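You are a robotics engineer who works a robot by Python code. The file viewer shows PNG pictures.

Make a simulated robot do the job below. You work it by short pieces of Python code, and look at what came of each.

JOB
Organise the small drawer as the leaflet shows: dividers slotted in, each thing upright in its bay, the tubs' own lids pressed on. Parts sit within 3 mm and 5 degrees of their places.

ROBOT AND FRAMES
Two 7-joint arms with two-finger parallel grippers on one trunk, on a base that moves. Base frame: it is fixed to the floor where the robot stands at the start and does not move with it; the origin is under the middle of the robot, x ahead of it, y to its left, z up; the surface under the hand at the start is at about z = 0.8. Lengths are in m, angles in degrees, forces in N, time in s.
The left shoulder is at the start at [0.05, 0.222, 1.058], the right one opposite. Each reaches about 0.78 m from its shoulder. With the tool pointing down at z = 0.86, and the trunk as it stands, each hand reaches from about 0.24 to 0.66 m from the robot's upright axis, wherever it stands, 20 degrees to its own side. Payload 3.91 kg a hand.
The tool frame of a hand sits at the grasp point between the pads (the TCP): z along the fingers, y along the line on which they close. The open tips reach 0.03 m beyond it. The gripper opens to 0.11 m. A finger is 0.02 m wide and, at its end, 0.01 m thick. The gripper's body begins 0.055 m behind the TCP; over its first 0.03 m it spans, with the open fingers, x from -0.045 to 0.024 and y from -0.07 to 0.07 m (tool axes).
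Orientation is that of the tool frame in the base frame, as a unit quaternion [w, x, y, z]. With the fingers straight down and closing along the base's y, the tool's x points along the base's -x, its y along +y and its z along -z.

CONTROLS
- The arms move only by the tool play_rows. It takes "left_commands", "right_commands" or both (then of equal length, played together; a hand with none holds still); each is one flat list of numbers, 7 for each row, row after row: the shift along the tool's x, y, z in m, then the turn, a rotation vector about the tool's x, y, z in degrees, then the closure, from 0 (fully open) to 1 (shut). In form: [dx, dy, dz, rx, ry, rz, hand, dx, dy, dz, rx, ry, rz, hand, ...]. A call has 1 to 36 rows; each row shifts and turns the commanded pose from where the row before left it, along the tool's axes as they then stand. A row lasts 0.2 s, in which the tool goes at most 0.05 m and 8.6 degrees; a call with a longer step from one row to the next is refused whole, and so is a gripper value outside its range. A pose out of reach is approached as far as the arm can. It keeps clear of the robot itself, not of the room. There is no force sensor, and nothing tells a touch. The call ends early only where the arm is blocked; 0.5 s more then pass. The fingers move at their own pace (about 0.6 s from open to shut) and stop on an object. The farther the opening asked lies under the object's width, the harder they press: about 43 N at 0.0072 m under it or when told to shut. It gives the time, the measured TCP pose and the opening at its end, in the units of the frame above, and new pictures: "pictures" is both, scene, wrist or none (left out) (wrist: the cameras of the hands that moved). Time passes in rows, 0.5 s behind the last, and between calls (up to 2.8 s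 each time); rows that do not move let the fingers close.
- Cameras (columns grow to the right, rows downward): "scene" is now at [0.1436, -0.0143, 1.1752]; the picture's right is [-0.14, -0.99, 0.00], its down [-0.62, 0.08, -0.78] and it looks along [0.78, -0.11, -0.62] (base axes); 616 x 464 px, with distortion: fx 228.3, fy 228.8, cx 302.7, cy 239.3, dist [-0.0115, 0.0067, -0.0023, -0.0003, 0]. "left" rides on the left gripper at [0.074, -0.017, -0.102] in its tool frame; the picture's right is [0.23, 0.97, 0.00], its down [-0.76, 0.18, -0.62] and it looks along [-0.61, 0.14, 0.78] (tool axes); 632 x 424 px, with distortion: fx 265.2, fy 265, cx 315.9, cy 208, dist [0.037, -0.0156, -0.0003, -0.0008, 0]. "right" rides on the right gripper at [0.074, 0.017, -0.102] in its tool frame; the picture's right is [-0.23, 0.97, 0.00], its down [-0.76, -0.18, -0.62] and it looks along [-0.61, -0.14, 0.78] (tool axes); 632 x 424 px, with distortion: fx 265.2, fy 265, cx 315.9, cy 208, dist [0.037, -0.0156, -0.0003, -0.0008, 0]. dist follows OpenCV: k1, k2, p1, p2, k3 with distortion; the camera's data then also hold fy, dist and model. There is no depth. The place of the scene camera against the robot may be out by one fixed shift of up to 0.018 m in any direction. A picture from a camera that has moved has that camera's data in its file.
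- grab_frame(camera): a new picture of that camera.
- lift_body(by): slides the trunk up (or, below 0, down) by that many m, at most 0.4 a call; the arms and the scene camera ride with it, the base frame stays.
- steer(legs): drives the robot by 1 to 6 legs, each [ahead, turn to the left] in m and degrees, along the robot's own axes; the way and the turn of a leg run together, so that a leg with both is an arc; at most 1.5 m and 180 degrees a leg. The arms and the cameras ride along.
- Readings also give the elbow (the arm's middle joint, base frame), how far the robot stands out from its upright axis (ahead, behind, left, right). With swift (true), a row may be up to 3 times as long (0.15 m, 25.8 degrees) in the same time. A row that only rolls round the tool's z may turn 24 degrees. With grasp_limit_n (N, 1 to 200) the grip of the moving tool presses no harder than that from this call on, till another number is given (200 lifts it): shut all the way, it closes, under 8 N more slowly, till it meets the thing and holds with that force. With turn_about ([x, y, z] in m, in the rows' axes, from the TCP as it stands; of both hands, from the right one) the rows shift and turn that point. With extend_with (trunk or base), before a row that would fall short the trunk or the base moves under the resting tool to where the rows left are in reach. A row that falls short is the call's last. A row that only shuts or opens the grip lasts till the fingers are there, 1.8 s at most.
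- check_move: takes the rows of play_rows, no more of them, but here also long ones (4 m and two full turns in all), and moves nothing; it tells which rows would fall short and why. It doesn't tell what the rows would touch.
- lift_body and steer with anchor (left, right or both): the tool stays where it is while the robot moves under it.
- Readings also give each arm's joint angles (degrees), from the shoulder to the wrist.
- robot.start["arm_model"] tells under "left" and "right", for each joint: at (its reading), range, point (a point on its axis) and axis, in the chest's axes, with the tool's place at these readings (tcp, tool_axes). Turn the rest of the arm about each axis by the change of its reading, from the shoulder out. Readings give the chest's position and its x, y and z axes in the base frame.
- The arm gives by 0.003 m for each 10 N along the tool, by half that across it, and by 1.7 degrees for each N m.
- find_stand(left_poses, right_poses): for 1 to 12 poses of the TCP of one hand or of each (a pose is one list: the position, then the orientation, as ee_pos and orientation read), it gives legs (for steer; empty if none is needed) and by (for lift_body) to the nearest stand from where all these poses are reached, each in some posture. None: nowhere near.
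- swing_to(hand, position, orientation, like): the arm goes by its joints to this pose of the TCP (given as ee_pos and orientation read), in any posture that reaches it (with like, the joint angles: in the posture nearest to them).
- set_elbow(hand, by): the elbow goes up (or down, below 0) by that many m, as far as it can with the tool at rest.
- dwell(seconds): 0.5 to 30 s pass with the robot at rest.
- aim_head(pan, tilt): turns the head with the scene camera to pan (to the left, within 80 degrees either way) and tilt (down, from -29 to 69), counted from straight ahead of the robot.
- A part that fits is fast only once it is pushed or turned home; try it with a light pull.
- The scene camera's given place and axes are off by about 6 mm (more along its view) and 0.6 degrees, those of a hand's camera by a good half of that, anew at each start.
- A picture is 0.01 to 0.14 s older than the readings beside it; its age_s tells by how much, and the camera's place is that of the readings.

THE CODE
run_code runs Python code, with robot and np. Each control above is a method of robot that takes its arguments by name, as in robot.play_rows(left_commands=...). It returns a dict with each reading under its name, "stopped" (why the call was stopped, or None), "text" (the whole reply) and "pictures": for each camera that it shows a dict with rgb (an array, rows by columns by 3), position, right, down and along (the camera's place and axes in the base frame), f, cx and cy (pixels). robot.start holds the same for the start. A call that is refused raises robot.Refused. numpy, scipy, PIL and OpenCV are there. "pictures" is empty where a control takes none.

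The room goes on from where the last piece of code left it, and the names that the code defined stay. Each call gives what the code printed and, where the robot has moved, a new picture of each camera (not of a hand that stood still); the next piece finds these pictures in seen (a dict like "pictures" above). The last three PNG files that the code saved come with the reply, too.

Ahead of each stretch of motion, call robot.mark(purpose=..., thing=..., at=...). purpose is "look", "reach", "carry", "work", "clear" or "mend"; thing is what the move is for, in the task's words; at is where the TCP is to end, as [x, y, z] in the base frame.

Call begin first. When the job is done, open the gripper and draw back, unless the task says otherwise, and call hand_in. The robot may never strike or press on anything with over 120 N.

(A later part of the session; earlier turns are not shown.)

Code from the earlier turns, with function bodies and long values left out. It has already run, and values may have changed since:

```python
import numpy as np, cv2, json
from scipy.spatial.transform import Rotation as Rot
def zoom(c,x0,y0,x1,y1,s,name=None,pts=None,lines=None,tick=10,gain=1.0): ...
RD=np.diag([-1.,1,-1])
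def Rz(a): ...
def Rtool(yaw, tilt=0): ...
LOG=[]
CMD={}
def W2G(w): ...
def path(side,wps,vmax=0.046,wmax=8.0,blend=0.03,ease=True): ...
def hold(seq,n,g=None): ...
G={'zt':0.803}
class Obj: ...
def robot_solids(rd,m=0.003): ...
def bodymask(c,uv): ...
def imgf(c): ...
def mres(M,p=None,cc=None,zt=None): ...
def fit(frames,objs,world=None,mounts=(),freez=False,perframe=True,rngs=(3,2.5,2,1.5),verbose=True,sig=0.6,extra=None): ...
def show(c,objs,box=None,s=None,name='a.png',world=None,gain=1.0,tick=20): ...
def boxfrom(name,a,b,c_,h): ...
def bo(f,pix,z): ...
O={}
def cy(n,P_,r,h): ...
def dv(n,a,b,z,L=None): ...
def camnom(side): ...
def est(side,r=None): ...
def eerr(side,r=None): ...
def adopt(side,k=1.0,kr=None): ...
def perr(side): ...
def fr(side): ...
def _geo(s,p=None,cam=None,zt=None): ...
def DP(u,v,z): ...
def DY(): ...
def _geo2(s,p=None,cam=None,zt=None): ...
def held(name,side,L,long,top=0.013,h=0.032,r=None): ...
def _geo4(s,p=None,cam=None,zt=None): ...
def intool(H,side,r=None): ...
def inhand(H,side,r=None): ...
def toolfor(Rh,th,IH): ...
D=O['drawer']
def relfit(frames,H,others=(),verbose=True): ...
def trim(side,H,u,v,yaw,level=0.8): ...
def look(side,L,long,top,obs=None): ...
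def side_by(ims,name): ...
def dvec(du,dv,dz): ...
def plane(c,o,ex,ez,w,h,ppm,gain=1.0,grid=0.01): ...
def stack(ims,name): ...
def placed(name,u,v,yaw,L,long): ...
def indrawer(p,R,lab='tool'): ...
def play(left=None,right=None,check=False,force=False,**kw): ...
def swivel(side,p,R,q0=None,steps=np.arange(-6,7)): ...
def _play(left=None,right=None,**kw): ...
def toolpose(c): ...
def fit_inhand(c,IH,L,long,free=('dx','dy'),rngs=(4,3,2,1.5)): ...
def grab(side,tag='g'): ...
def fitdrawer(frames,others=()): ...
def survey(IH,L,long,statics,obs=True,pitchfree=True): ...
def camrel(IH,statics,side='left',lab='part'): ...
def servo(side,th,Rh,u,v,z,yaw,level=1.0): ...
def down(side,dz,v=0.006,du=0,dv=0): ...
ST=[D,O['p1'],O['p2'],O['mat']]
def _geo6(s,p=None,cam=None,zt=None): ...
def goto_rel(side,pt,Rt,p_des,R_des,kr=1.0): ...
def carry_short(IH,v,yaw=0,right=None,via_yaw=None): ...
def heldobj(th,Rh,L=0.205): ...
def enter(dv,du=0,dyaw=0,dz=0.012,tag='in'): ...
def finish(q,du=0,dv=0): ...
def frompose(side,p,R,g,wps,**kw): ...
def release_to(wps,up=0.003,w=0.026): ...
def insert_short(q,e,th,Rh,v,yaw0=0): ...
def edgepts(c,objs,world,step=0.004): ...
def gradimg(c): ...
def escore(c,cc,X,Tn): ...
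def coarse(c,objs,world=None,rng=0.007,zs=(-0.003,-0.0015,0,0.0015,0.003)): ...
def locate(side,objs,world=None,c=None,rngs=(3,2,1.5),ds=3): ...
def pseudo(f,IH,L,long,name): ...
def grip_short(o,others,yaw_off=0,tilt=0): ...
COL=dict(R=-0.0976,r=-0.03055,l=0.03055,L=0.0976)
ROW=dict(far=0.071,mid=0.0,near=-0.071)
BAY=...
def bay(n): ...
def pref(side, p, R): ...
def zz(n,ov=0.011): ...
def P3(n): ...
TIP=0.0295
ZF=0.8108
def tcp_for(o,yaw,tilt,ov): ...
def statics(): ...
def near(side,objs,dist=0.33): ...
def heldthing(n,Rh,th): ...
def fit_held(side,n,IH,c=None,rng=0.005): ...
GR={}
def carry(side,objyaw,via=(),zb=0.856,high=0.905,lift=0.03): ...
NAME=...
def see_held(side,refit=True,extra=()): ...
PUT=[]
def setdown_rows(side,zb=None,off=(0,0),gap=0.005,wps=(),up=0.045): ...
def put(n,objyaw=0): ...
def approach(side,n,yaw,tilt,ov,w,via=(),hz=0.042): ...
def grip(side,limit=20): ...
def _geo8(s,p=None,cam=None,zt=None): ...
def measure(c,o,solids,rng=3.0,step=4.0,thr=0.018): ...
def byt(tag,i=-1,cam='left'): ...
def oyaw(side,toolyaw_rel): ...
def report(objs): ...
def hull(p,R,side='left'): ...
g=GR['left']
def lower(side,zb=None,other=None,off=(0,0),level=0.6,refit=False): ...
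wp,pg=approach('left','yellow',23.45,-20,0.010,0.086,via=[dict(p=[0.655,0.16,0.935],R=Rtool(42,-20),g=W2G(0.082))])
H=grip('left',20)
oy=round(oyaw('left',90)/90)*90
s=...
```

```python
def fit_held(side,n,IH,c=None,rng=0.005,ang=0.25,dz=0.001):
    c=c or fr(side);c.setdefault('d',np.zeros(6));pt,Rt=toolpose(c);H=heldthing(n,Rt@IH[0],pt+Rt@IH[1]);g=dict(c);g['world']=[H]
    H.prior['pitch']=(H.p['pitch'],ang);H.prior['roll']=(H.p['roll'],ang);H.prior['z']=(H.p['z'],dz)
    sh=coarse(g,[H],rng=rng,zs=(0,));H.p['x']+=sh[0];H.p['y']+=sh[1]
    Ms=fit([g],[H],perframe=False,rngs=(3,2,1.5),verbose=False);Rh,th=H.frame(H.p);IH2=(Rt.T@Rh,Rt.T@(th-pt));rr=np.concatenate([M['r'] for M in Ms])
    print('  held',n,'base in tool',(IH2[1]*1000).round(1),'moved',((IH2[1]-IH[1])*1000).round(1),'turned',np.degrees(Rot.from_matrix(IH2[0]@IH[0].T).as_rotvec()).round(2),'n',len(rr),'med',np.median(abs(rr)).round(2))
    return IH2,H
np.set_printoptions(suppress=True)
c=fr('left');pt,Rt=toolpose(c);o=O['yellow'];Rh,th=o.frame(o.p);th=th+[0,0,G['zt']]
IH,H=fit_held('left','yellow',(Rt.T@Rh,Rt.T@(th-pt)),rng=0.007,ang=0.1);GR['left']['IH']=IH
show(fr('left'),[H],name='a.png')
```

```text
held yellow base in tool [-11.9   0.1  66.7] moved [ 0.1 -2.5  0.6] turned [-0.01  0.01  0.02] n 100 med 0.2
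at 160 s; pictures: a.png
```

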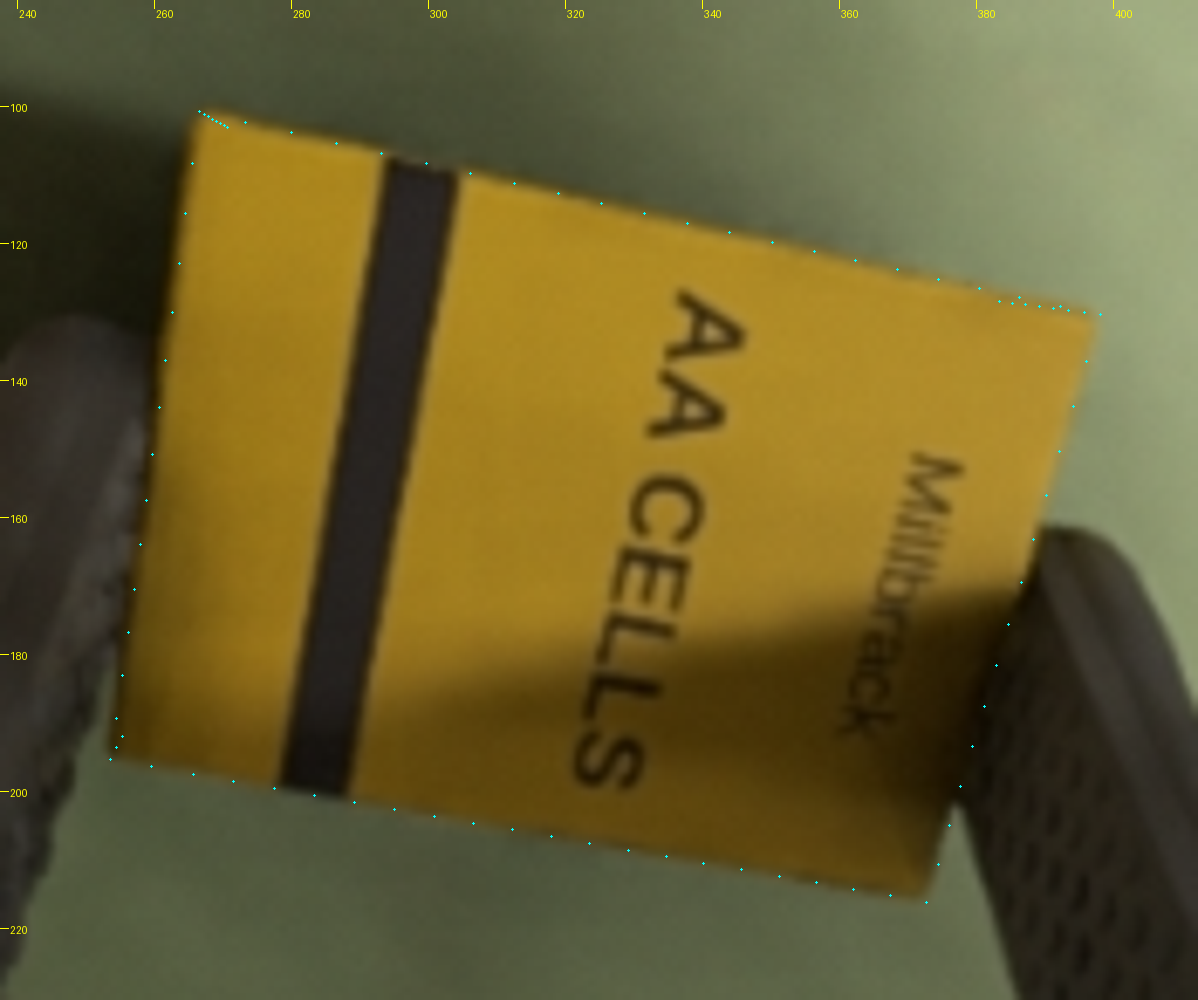

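```python
s=carry('left',180,via=[dict(p=[0.655,0.27,0.972],R=Rtool(32,-20)),dict(p=[0.655,0.14,0.975],R=Rtool(50,-20))],high=0.897,lift=0.04)
r=play(left=s,tag='yellow over');perr('left')
H=see_held('left')
show(fr('left'),ST+PUT+[H],box=(60,0,600,330),name='a.png',gain=1.4)
```

```text
yellow over rows 18 t 163.4 stopped None {"left joints allow a turn about the tool's z of": [190.0, -160.0]} chest [0.3302, 0.2137, 1.1385]
   left [0.6351, 0.0228, 0.9208] err [ 2.2 -0.3 -1.9] [ 0.05  0.02 -0.32] w 0.0678 q [85.7, 20.3, -93.3, 112.4, -100.9, 67.7, 16.0]
  fused err left [ 2.1 -0.6 -1.7] [ 0.09  0.05 -0.28]
  held yellow base in tool [-11.9   0.3  66.6] moved [-0.   0.2 -0.1] turned [ 0.02  0.05 -0.1 ] n 101 med 0.12
  locate n 428 med 0.34 d [2.3 0.3 0.9] [ 0.09 -0.22  0.02]
   yellow base in drawer: u,v,z [ -0.1 -31.4 853.9] yaw,pitch,roll [179.78   0.09  -0.01]
   off bay centre (mm) [ 0.  -0.2]
   lowest tip over base 35.8
at 163 s; pictures: scene, left, a.png
```

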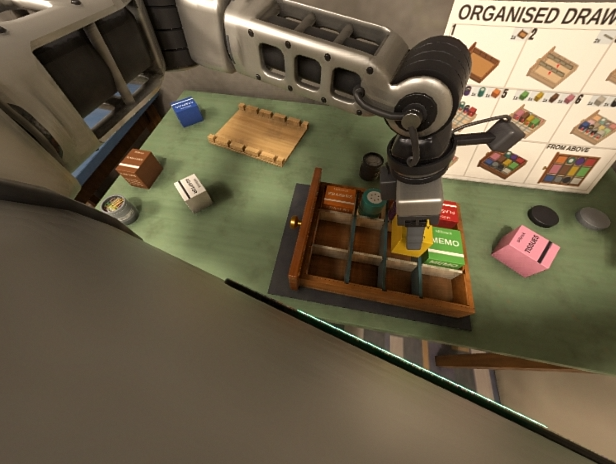

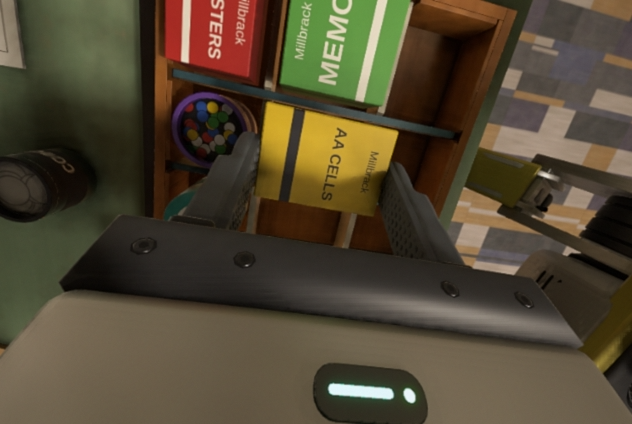

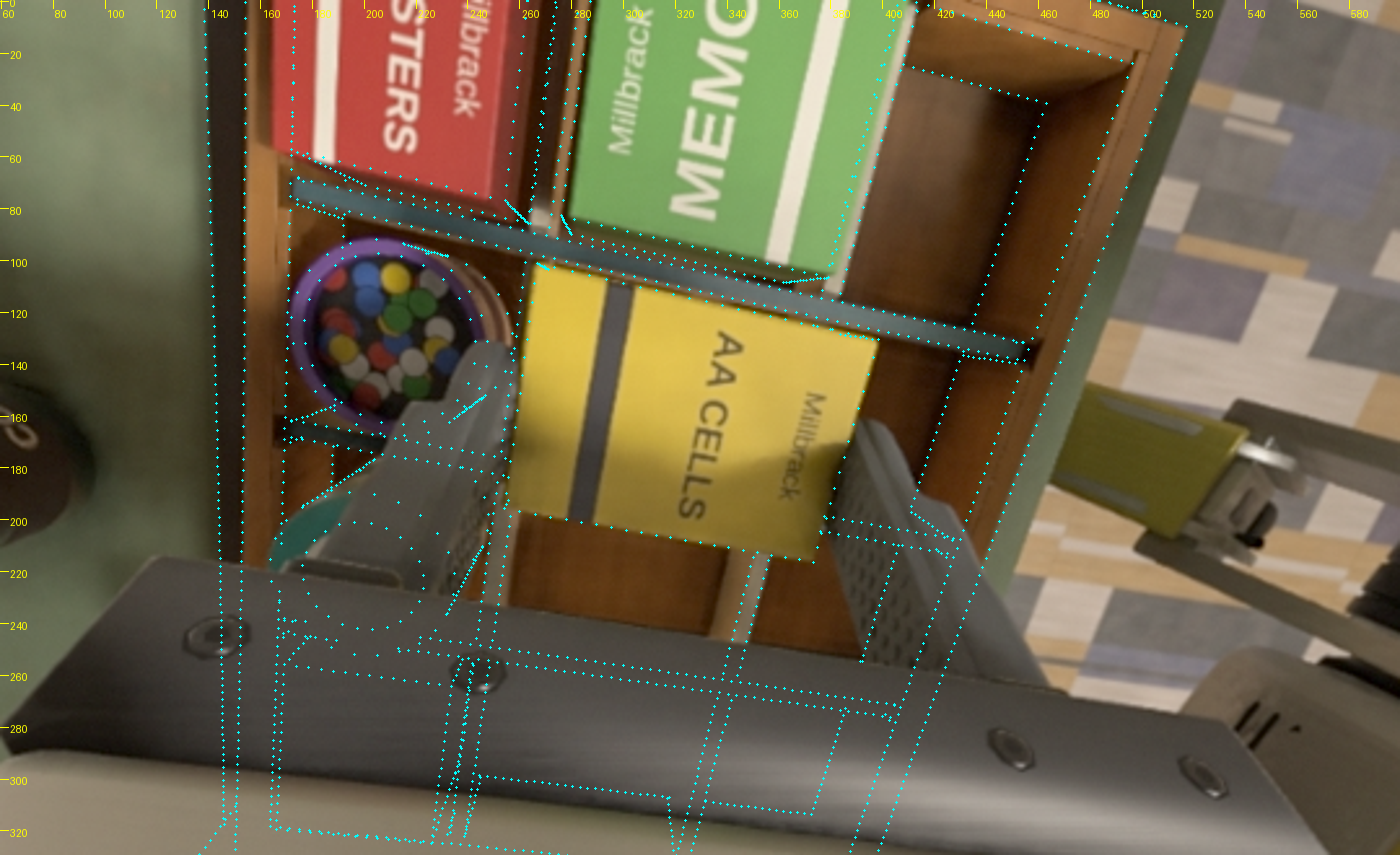

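```python
c=fr('left');c['world']=ST+PUT+[H]
pt,Rt=locate('left',ST+[O['ptub']],ST+PUT+[H])
for n in('red','green'):
    sh=coarse(c,[O[n]],c['world'],rng=0.006,zs=(0,));O[n].p['x']+=sh[0];O[n].p['y']+=sh[1]
fit([c],[O['red'],O['green'],O['ptub']],perframe=False,rngs=(2,1.5),verbose=False);report([O['red'],O['green'],O['ptub']])
show(c,ST+PUT+[H],box=(130,0,430,190),name='a.png',gain=1.4)
print(COL,ROW,D.p)
```

```text
locate n 339 med 0.31 d [2.3 0.1 0.9] [ 0.05 -0.2   0.  ]
   red off [3.6 0.9] yaw 0.04
   green off [-1.7 -0.7] yaw 0.38
   ptub off [0.2 0.1] yaw 
{'R': -0.0976, 'r': -0.03055, 'l': 0.03055, 'L': 0.0976} {'far': 0.071, 'mid': 0.0, 'near': -0.071} {'x': np.float64(0.6371781394545547), 'y': np.float64(0.04212655209794651), 'yaw': np.float64(-12.339490052579782), 'b': np.float64(0.09958605037951788), 'a': np.float64(0.1325754639709217), 'w': np.float64(0.010391866086867988), 'zr': np.float64(0.8468919714793821), 'zf': np.float64(0.810494473823788), 'fw': np.float64(0.11922830289504548), 'f0': np.float64(0.010559256221763322), 'f1': np.float64(0.024134224877303198), 'fz': np.float64(0.8757973047194325), 'pl': np.float64(0.0404746817731496), 'ps': np.float64(0.06127312538408732), 'sw': np.float64(0.005816153549305144), 'ou': np.float64(0.00015686600085238625), 'ov': np.float64(0.00013870218925857153)}
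at 163 s; pictures: a.png
```

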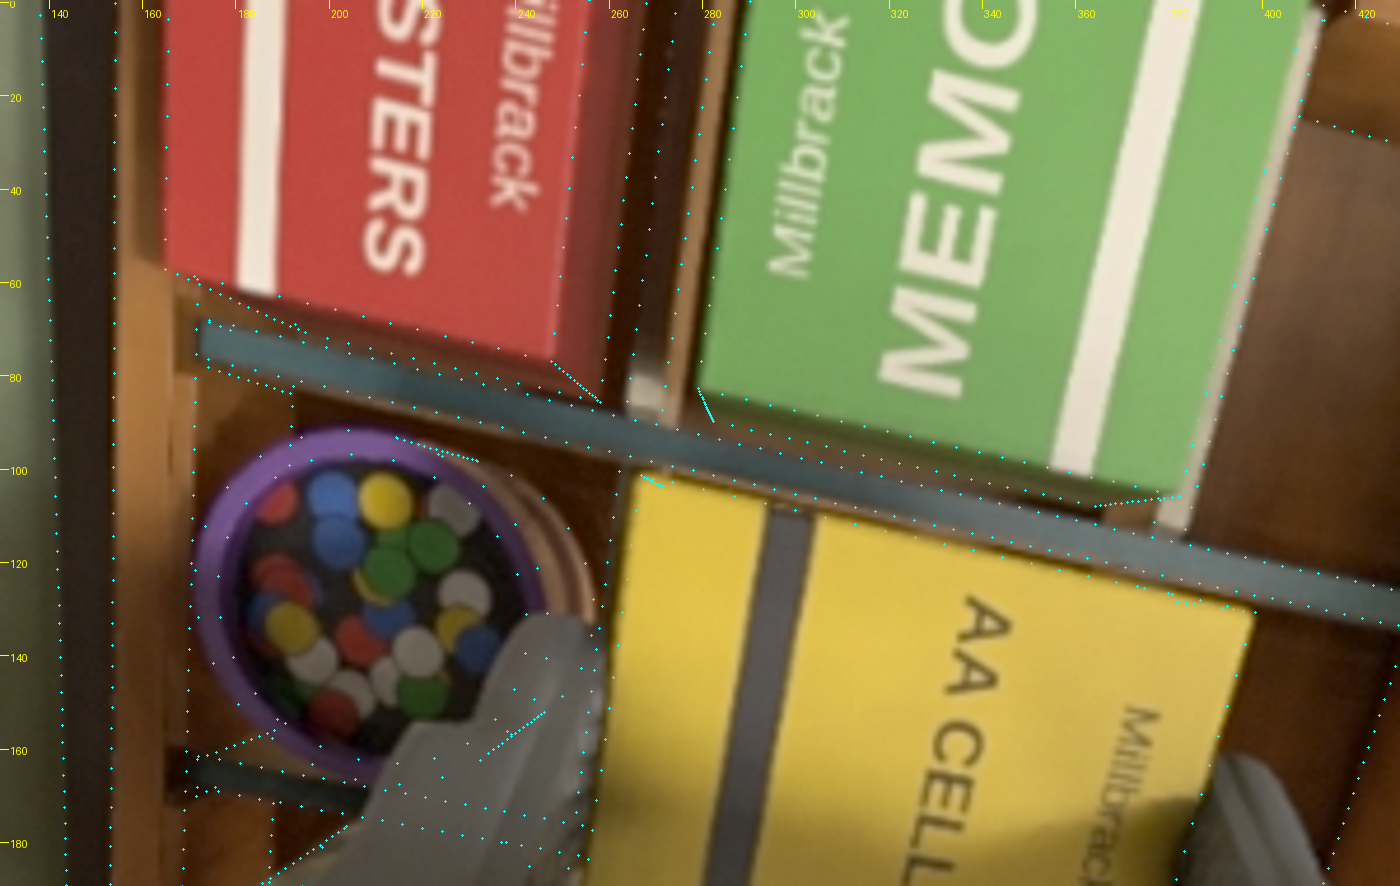

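```python
H=see_held('left',refit=False)
H=lower('left',off=(-0.0006,0))
show(fr('left'),ST+PUT+[H],box=(60,0,600,330),name='a.png',gain=1.4)
```

```text
locate n 511 med 0.23 d [2.  0.1 0.8] [ 0.05 -0.15  0.05]
   yellow base in drawer: u,v,z [ -0.1 -31.5 854. ] yaw,pitch,roll [179.78   0.01  -0.04]
   off bay centre (mm) [ 0.1 -0.2]
   lowest tip over base 35.8
yellow low rows 4 t 164.6 stopped None {"left joints allow a turn about the tool's z of": [190.0, -190.0]} chest [0.3302, 0.2137, 1.1385]
   left [0.633, 0.0244, 0.8824] err [ 0.7  0.9 -0.2] [0.1  0.11 0.02] w 0.0678 q [81.6, 19.9, -96.7, 111.2, -106.5, 64.8, 16.9]
  locate n 565 med 0.24 d [ 2.   0.4 -0. ] [ 0.08 -0.09 -0.01]
   yellow base in drawer: u,v,z [ -1.6 -31.2 815.2] yaw,pitch,roll [-179.72   -0.08   -0.07]
   off bay centre (mm) [-1.5  0. ]
   lowest tip over base 35.8
at 165 s; pictures: scene, left, a.png
```

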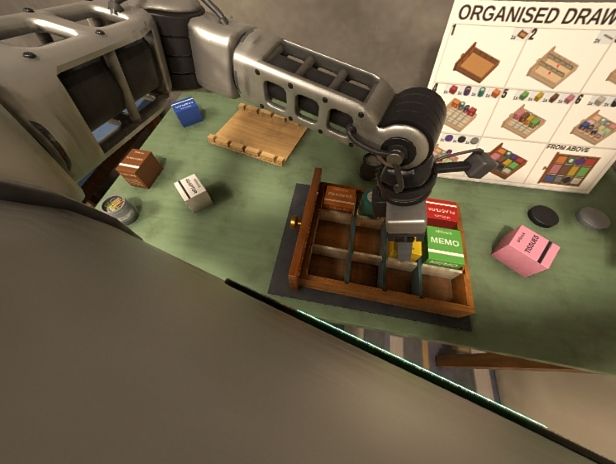

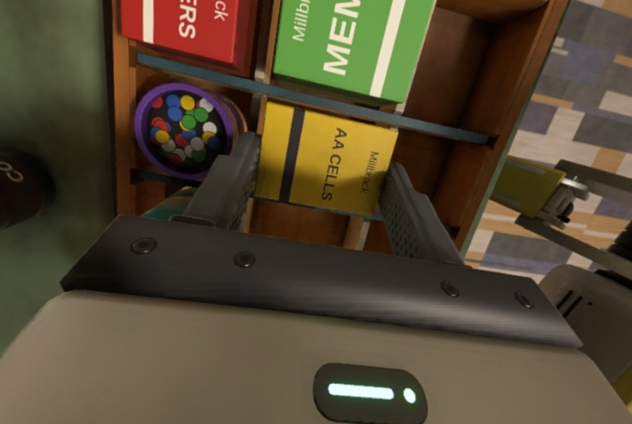

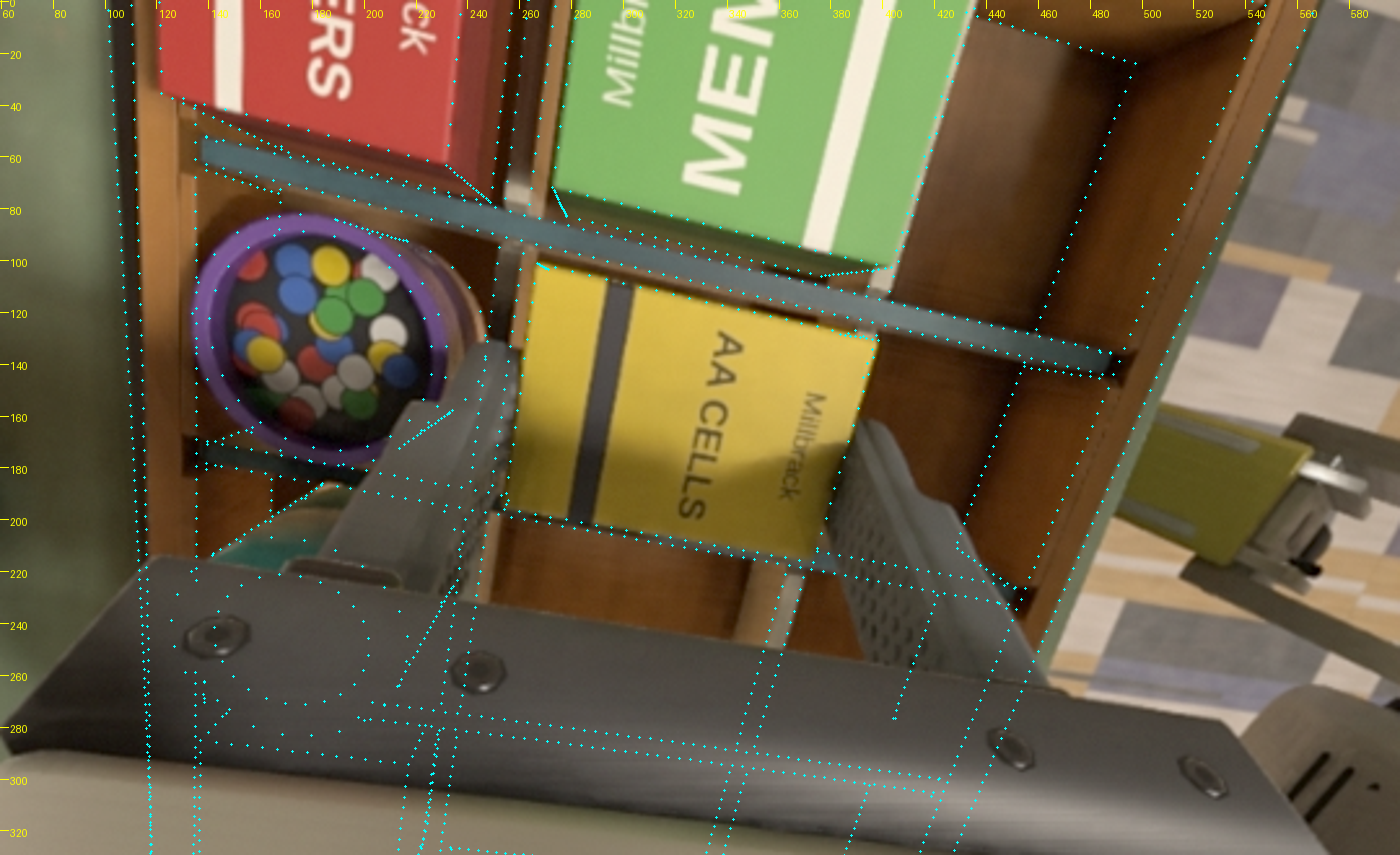

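```python
def release_rows(side,zb=None,off=(0,0),gap=0.0045):
    g=GR[side];u,v=bay(g['n']) if g['n'] in BAY else g['uv'];zb=ZF-0.0005 if zb is None else zb
    d=np.array([u+off[0],v+off[1]])-g['q'][:2];c=CMD[side];p1=c['p']+dvec(d[0],d[1],0);p2=p1+[0,0,zb-g['q'][2]];go=W2G(g['wid']+gap)
    return ([(p1+[0,0,-0.0005],c['R'],1.0)] if np.abs(d).max()>0.0006 else [])+[(p2,c['R'],1.0),(p2,c['R'],1.0),(p2,c['R'],go)]
def away_rows(side,wps,w,start=None,up=0.045,keep=5):
    """straight up with the opening fixed; it changes in one step once the tips are clear"""
    p2,R,go=start or (CMD[side]['p'],CMD[side]['R'],CMD[side]['g'])
    s=frompose(side,p2,R,go,[dict(p=p2+[0,0,0.02],v=0.012),dict(p=p2+[0,0,up],v=0.03)]+[{k:v for k,v in q.items() if k!='g'} for q in wps])
    return [(p,R_,go if i<keep else W2G(w)) for i,(p,R_,_) in enumerate(s)]
s=release_rows('left',off=(-0.0005,0))
r=play(left=s,tag='yellow released');perr('left')
put('yellow',180)
def check(side,names,box=(100,0,500,250),gain=1.4):
    c=fr(side);c['world']=ST+PUT;locate(side,ST,ST+PUT);os_=[O[n] for n in names]
    for o in os_:
        sh=coarse(c,[o],c['world'],rng=0.004,zs=(0,));o.p['x']+=sh[0];o.p['y']+=sh[1]
    fit([c],os_,perframe=False,rngs=(2,1.5),verbose=False);report(os_)
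    show(c,ST+PUT,box=box,name='a.png',gain=gain)
check('left',['yellow','ptub','red','green'])
```

```text
yellow released rows 4 t 166.0 stopped None {"left joints allow a turn about the tool's z of": [190.0, -190.0]} chest [0.3301, 0.2138, 1.1385]
   left [0.6343, 0.0216, 0.8764] err [ 1.1 -1.7 -1.2] [-0.02 -0.13 -0.02] w 0.0727 q [81.0, 19.9, -97.1, 110.8, -107.4, 64.3, 16.7]
  fused err left [ 1.4 -1.  -1.3] [-0.03 -0.1  -0.02]
  locate n 290 med 0.25 d [ 2.4 -0.1 -0.4] [-0.05 -0.21 -0.05]
   yellow off [-0.4 -0.2] yaw 0.19
   ptub off [-0.3  0.3] yaw 
   red off [3.6 0.7] yaw 0.19
   green off [-1.7 -0.6] yaw 0.37
at 166 s; pictures: scene, left, a.png
```

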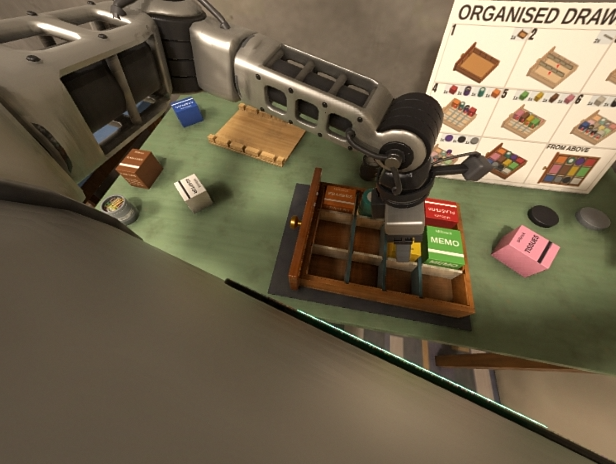

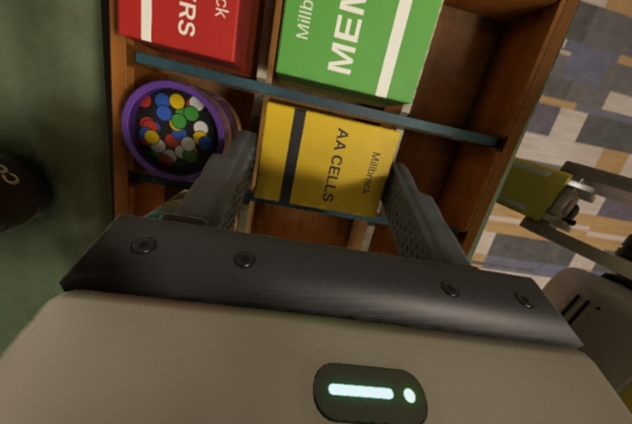

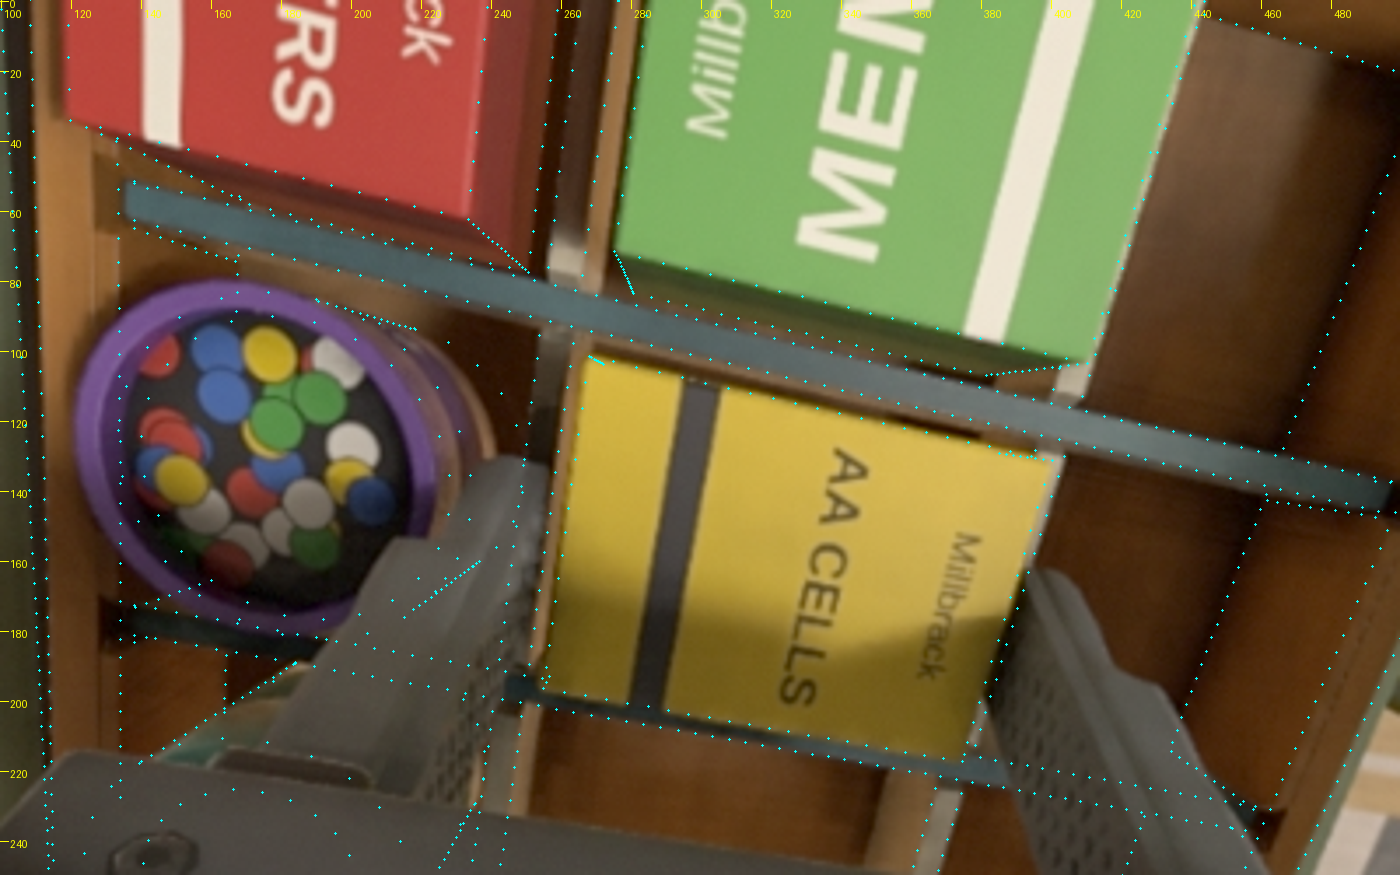

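```python
o=O['red'];Rr=Rtool(DY()+90,0);pr=np.array([o.p['x'],o.p['y'],ZF+o.p['h']-0.0105])-Rr[:,2]*TIP
s=hold(away_rows('left',[dict(p=pr+[0,0,0.032],R=Rr,v=0.03)],0.057,up=0.04),1);print(len(s),pr)
robot.mark(purpose="mend",thing=NAME['red'],at=list(pr))
r=play(left=s,tag='red hover');perr('left')
check('left',['red','green','ptub'],box=(160,30,480,280))
pt,Rt=toolpose(fr('left'));print(indrawer(pt,Rt@RD.T if False else Rt,'tcp'))
```

```text
8 [ 0.68905479 -0.06909705  0.87915252]
red hover rows 8 t 167.9 stopped None {"left joints allow a turn about the tool's z of": [160.0, -180.0]} chest [0.33, 0.2139, 1.1385]
   left [0.6889, -0.07, 0.9107] err [-0.2 -0.9 -0.5] [-0.05  0.25 -0.25] w 0.0566 q [88.2, -7.7, -95.3, 65.1, -89.4, 84.6, -4.7]
  fused err left [-0.5 -1.2 -0.4] [-0.04  0.23 -0.23]
  locate n 337 med 0.26 d [ 1.6  1.  -0.5] [ 0.07 -0.26 -0.1 ]
   red off [3.7 0.9] yaw 0.41
   green off [-3.1  0.5] yaw 0.38
   ptub off [3.6 1.2] yaw 
   tcp in drawer: u,v,z [ 73.  -99.  911.7] yaw,pitch,roll [89.72  0.07 -0.07]
(array([ 0.07297976, -0.0990377 ,  0.91171936]), array([89.71638873,  0.06982167, -0.07014787]))
at 168 s; pictures: scene, left, a.png
```

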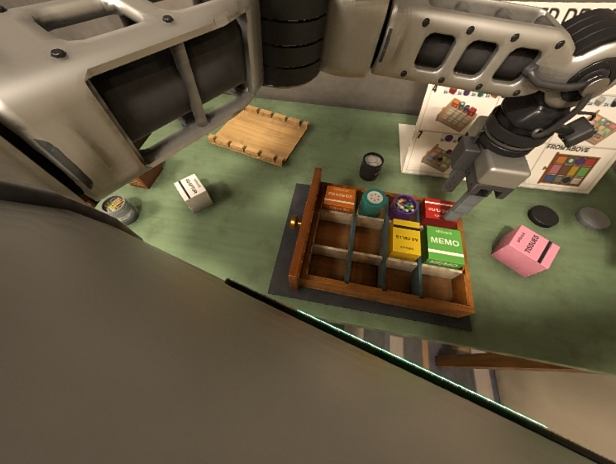

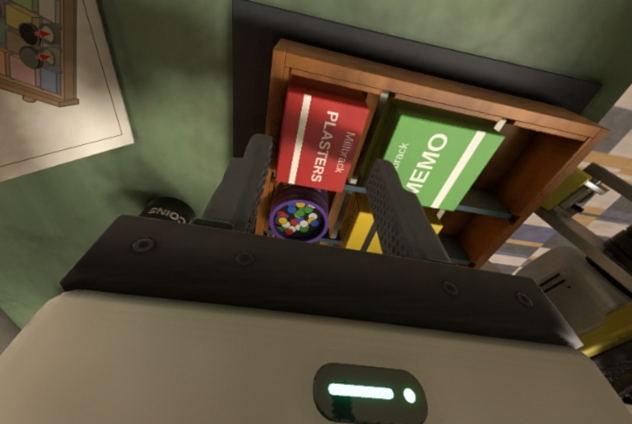

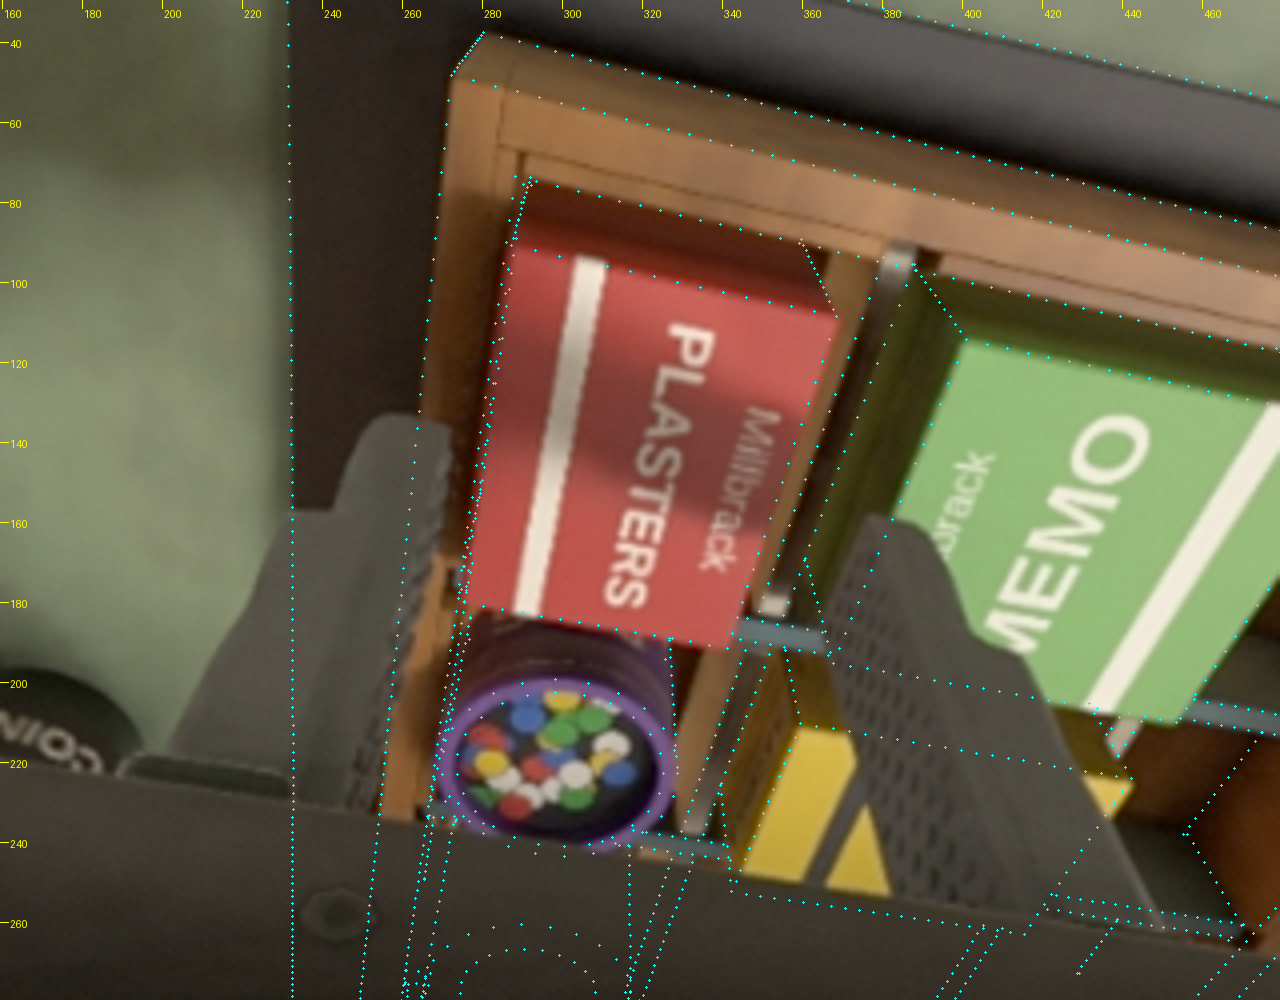

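```python
check('left',['red','green','ptub','yellow'],box=(330,70,530,280),gain=1.3)
c=grab('scene');c['d']=np.zeros(6)
print([ (L_['tag'] if isinstance(L_,dict) and 'tag' in L_ else None) for L_ in LOG[-3:]])
for p,R,g in s: print(((D.frame(D.p)[0].T@(p-D.frame(D.p)[1]))*1000).round(1),round(g,3))
I=zoom(c,300,170,480,320,6);I.save('b.png')
```

```text
locate n 337 med 0.26 d [ 1.5  1.  -0.5] [ 0.06 -0.26 -0.1 ]
   red off [3.7 0.9] yaw 0.39
   green off [-3.2  0.5] yaw 0.35
   ptub off [4.3 0.9] yaw 
   yellow off [-0.6  1.1] yaw 1.15
[None, None, None]
[  0.1 -19.3 883.5] 0.344
[  0.1 -19.3 896.6] 0.344
[  4.6 -24.  914.9] 0.344
[ 23.5 -43.8 915.6] 0.344
[ 43.9 -65.4 913.8] 0.344
[ 64.3 -86.9 912. ] 0.482
[ 74.4 -97.6 911.2] 0.482
[ 74.4 -97.6 911.2] 0.482
at 168 s; pictures: a.png, b.png
```

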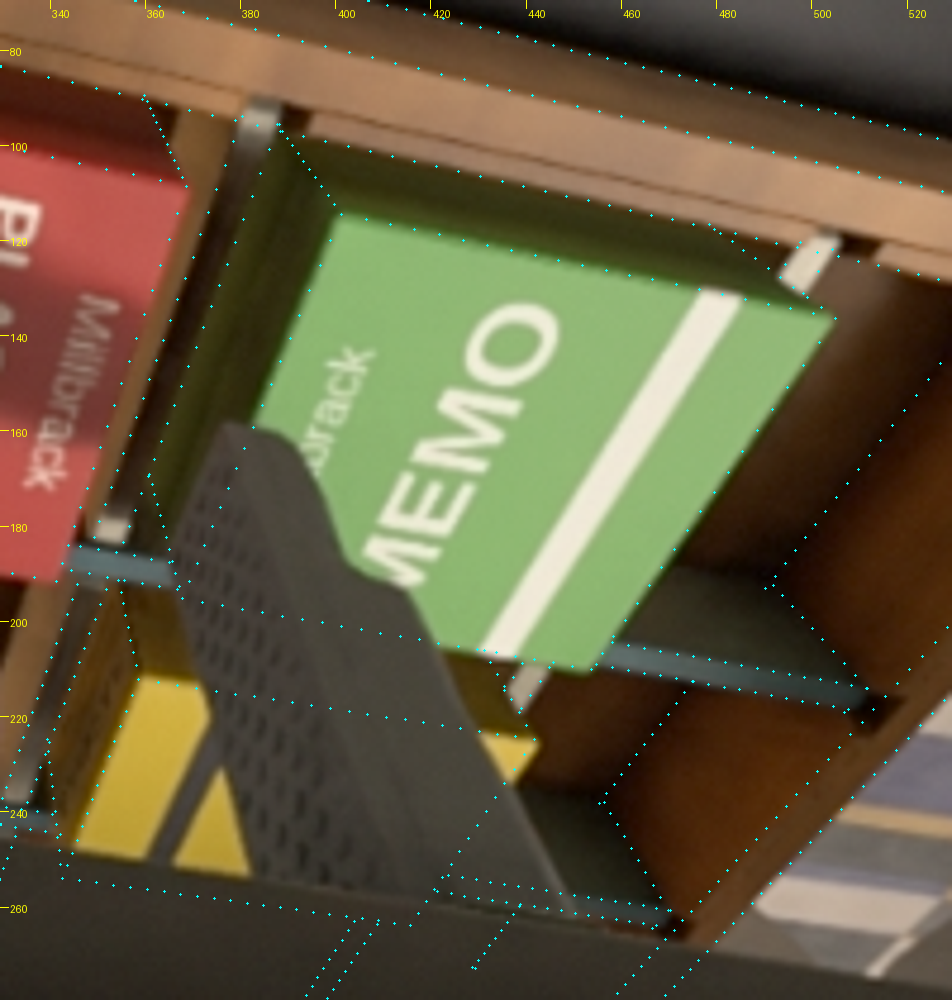

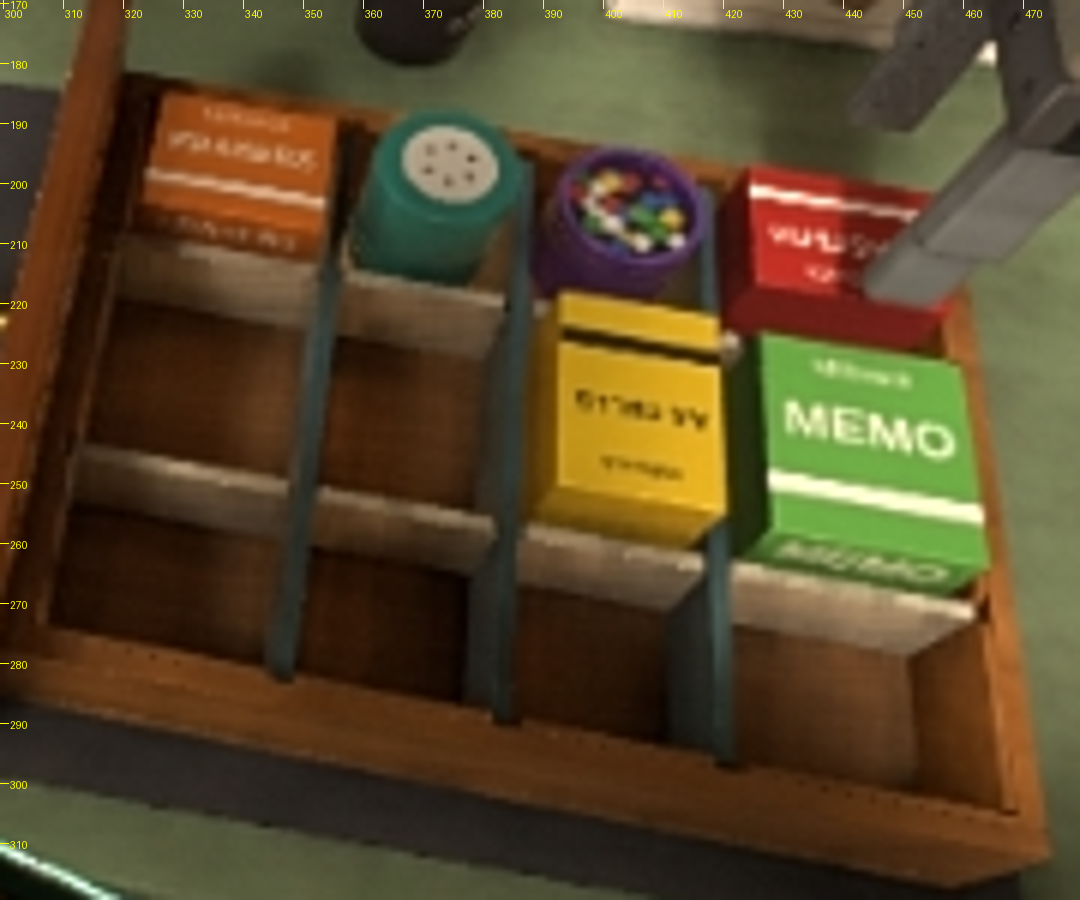

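```python
import copy
fs=[byt('yellow over'),byt('yellow low'),byt('yellow released'),byt('red hover')]
for c in fs: c['world']=ST+[o for o in PUT if o.name!='yellow' or c['tag'] in('yellow released','red hover','yellow low')]
for n in('green','red'):
    o=O[n];o.fixed={'z0'}
fit(fs,[O['green'],O['red']],perframe=False,rngs=(3,2,1.5),verbose=True)
for n in('green','red'):
    o=O[n];o.fixed=set(o.p)-{'x','y','yaw'}
report([O['green'],O['red']])
fs[-1]['world']=ST+PUT
show(fs[-1],ST+PUT,box=(260,60,530,280),name='a.png',gain=1.3)
```

```text
green x=614.1(0.1) y=-53.7(0.1) yaw=-101.94(0.11) lx=59.5(0.2) ly=68.1(0.2) h=49.6(0.3) n 355 med 0.14
red x=689.1(0.1) y=-69.1(0.1) yaw=-102.12(0.13) lx=59.5(0.1) ly=47.4(0.1) h=49.7(0.2) n 353 med 0.19
   green off [-1.9 -0.2] yaw 0.4
   red off [3.6 0.8] yaw 0.22
at 168 s; pictures: a.png
```

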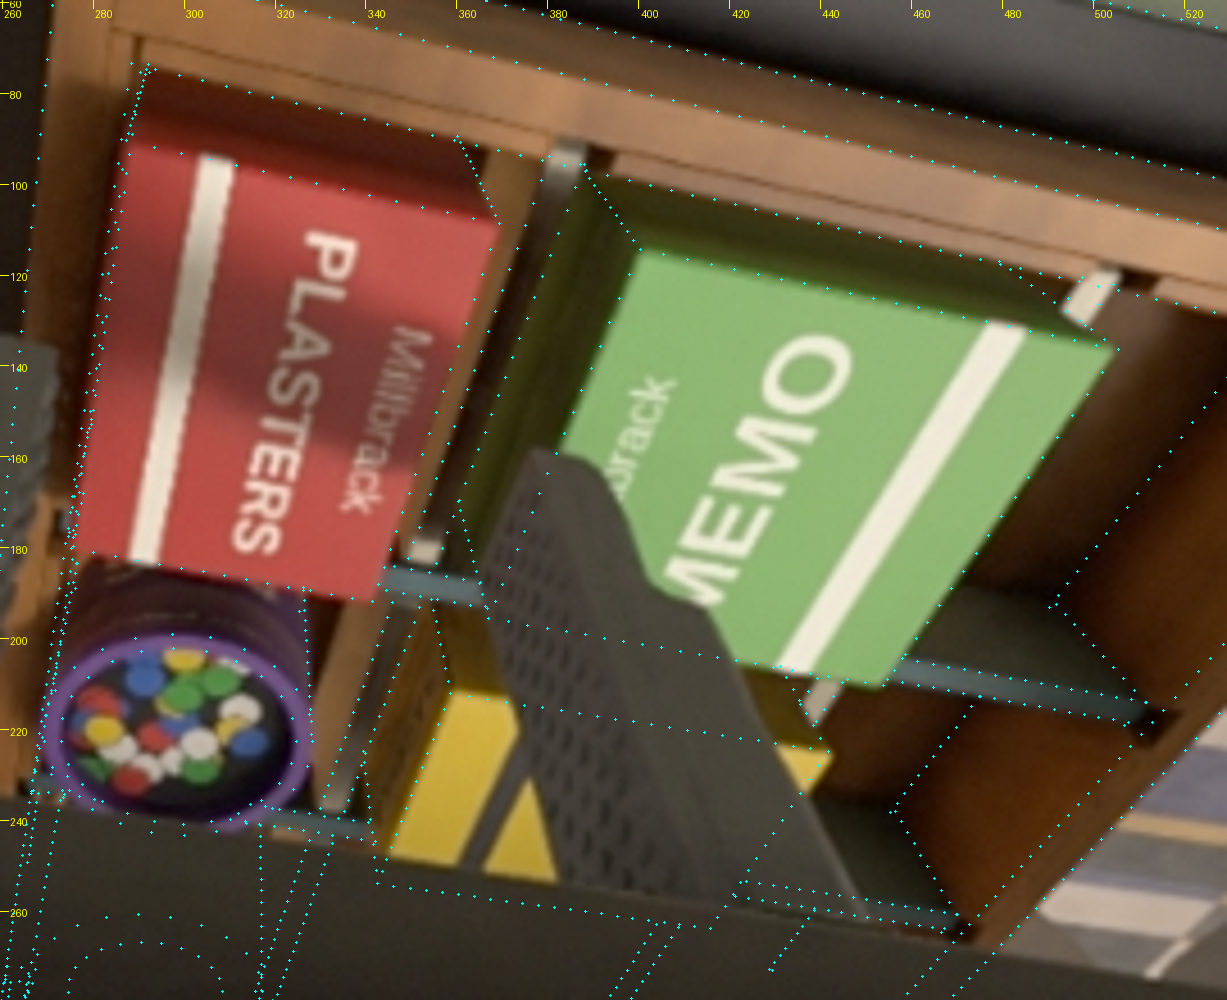

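```python
o=O['red'];Rr=Rtool(o.p['yaw']+180,0);pr=np.array([o.p['x'],o.p['y'],ZF+o.p['h']-0.0105])-Rr[:,2]*TIP
c=fr('left');pt,Rt=toolpose(c);p,R=goto_rel('left',pt,Rt,pr,Rr,0.8)
g0=CMD['left']['g']
r=play(left=[(p+[0,0,0.016],R,g0)],tag='red near');perr('left')
check('left',['red'],box=(160,30,480,280))
pt,Rt=toolpose(fr('left'));q=indrawer(pt,Rt,'tcp')
```

```text
red near rows 1 t 168.5 stopped None {"left joints allow a turn about the tool's z of": [160.0, -170.0]} chest [0.3302, 0.2137, 1.1385]
   left [0.6916, -0.0692, 0.8939] err [ 0.8 -1.3 -1. ] [-0.12  0.21 -0.13] w 0.0566 q [86.6, -7.6, -96.4, 64.7, -90.4, 83.1, -4.7]
  fused err left [ 0.4 -1.1 -0.4] [-0.15  0.14 -0.18]
  locate n 302 med 0.3 d [ 1.8 -0.2  0.2] [ 0.01 -0.18 -0.09]
   red off [3.5 1. ] yaw 0.32
   tcp in drawer: u,v,z [ 75.  -97.3 894.8] yaw,pitch,roll [90.18  0.1  -0.11]
at 168 s; pictures: scene, left, a.png
```

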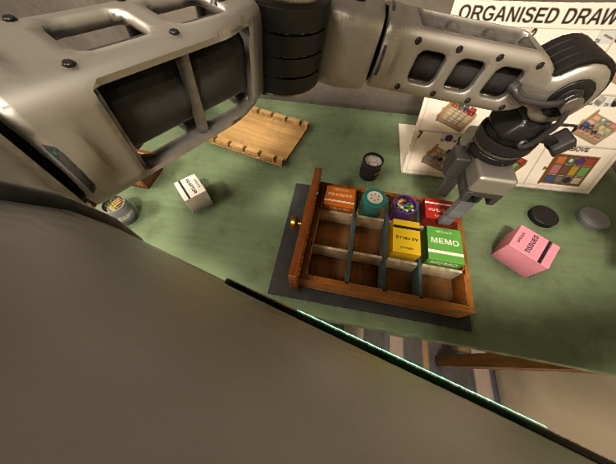

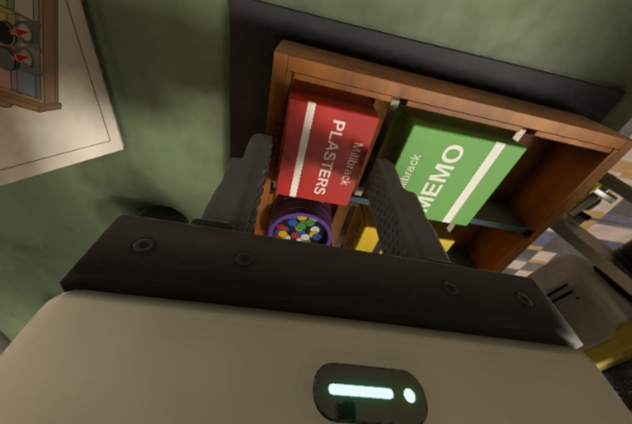

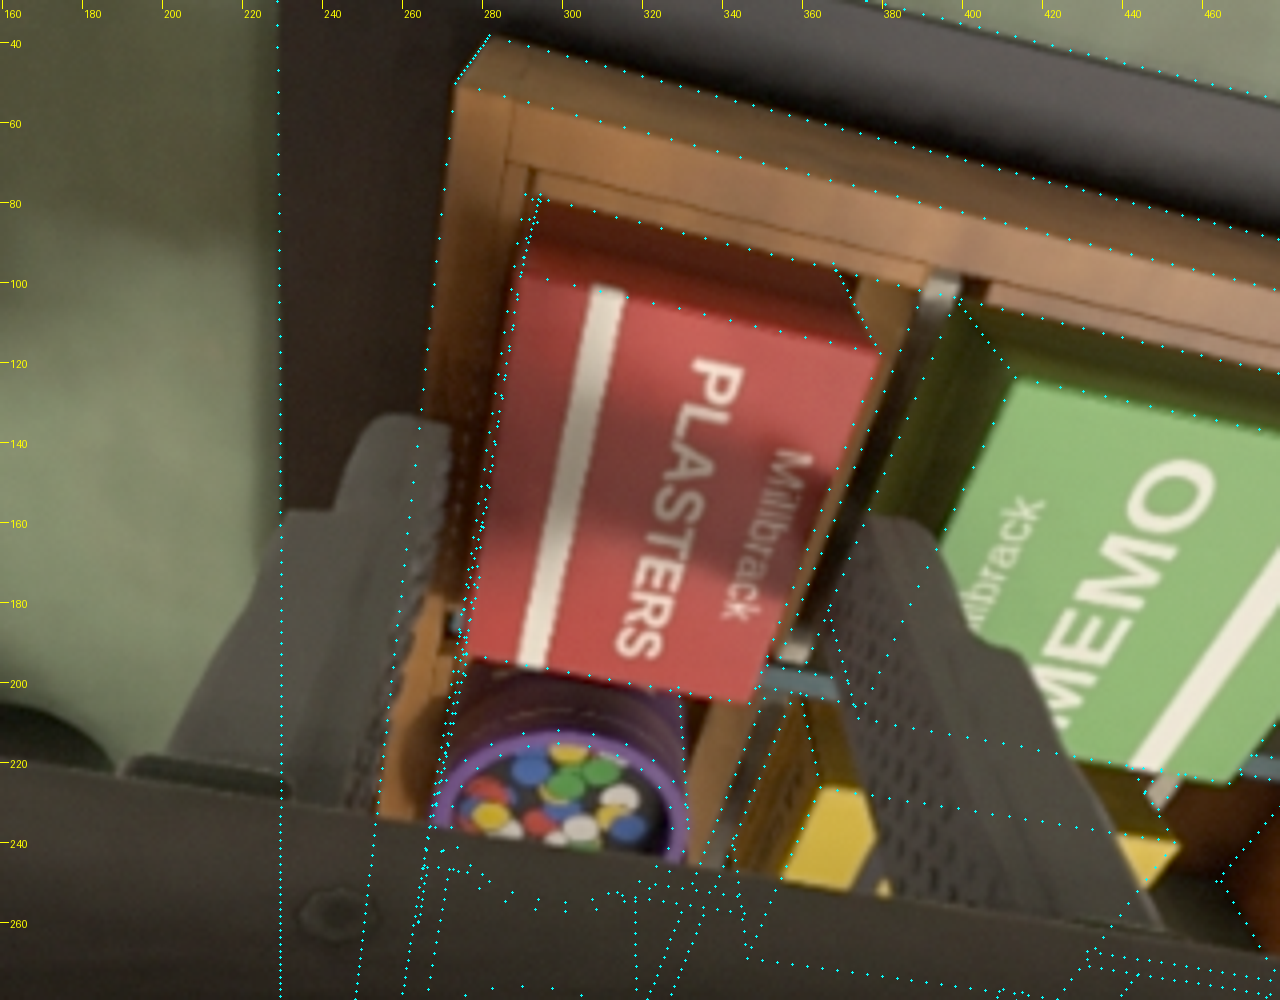

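```python
c=fr('left');pt,Rt=toolpose(c);p,R=goto_rel('left',pt,Rt,pr,Rr,0.8);g0=CMD['left']['g']
ps=p+dvec(-0.0035,-0.0009,0)
s=[(p+[0,0,0.007],R,g0),(p,R,g0),(p,R,g0),(p,R,1.0),(p+[0,0,0.002],R,1.0),(ps+[0,0,0.0025],R,1.0)]
r=play(left=s,tag='red shift',grasp_limit_n=15);perr('left')
c=fr('left');PUT.remove(O['red']);pt,Rt=locate('left',ST+PUT,ST+PUT+[O['red']])
GR['left']=dict(n='red',yaw=DY()+90,tilt=0,ov=0.0105,wid=r['left_width'],objyaw=-90)
Rh=Rz(O['red'].p['yaw']);th=np.r_[pt[:2],ZF+0.002]
c['d']=np.zeros(6);p0,R0=toolpose(c)
GR['left']['IH'],H=fit_held('left','red',(Rt.T@Rh,Rt.T@(th-pt)),rng=0.004,dz=0.002)
H=see_held('left',refit=False)
show(fr('left'),ST+PUT+[H],box=(160,30,480,280),name='a.png',gain=1.4)
```

```text
red shift rows 6 t 170.7 stopped None {"left joints allow a turn about the tool's z of": [160.0, -170.0]} chest [0.33, 0.2138, 1.1385]
   left [0.6865, -0.0684, 0.8802] err [-0.2 -0.2 -2. ] [-0.22 -0.01 -0.28] w 0.0472 q [85.3, -7.9, -97.3, 64.8, -91.3, 81.9, -4.1]
  fused err left [-0.1 -0.2 -2. ] [-0.25  0.   -0.29]
  locate n 334 med 0.26 d [ 1.7  0.5 -1.7] [-0.09 -0.13 -0.03]
  held red base in tool [-0.6  0.  68. ] moved [-0.6  0.  -1. ] turned [ 0.02  0.14 -0.11] n 102 med 0.19
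  locate n 335 med 0.26 d [ 1.7  0.5 -1.7] [-0.09 -0.13 -0.03]
   red base in drawer: u,v,z [ 70.7 -97.7 813.8] yaw,pitch,roll [-89.57  -0.14   0.02]
   off bay centre (mm) [-0.1  0.6]
   lowest tip over base 38.5
at 171 s; pictures: scene, left, a.png
```

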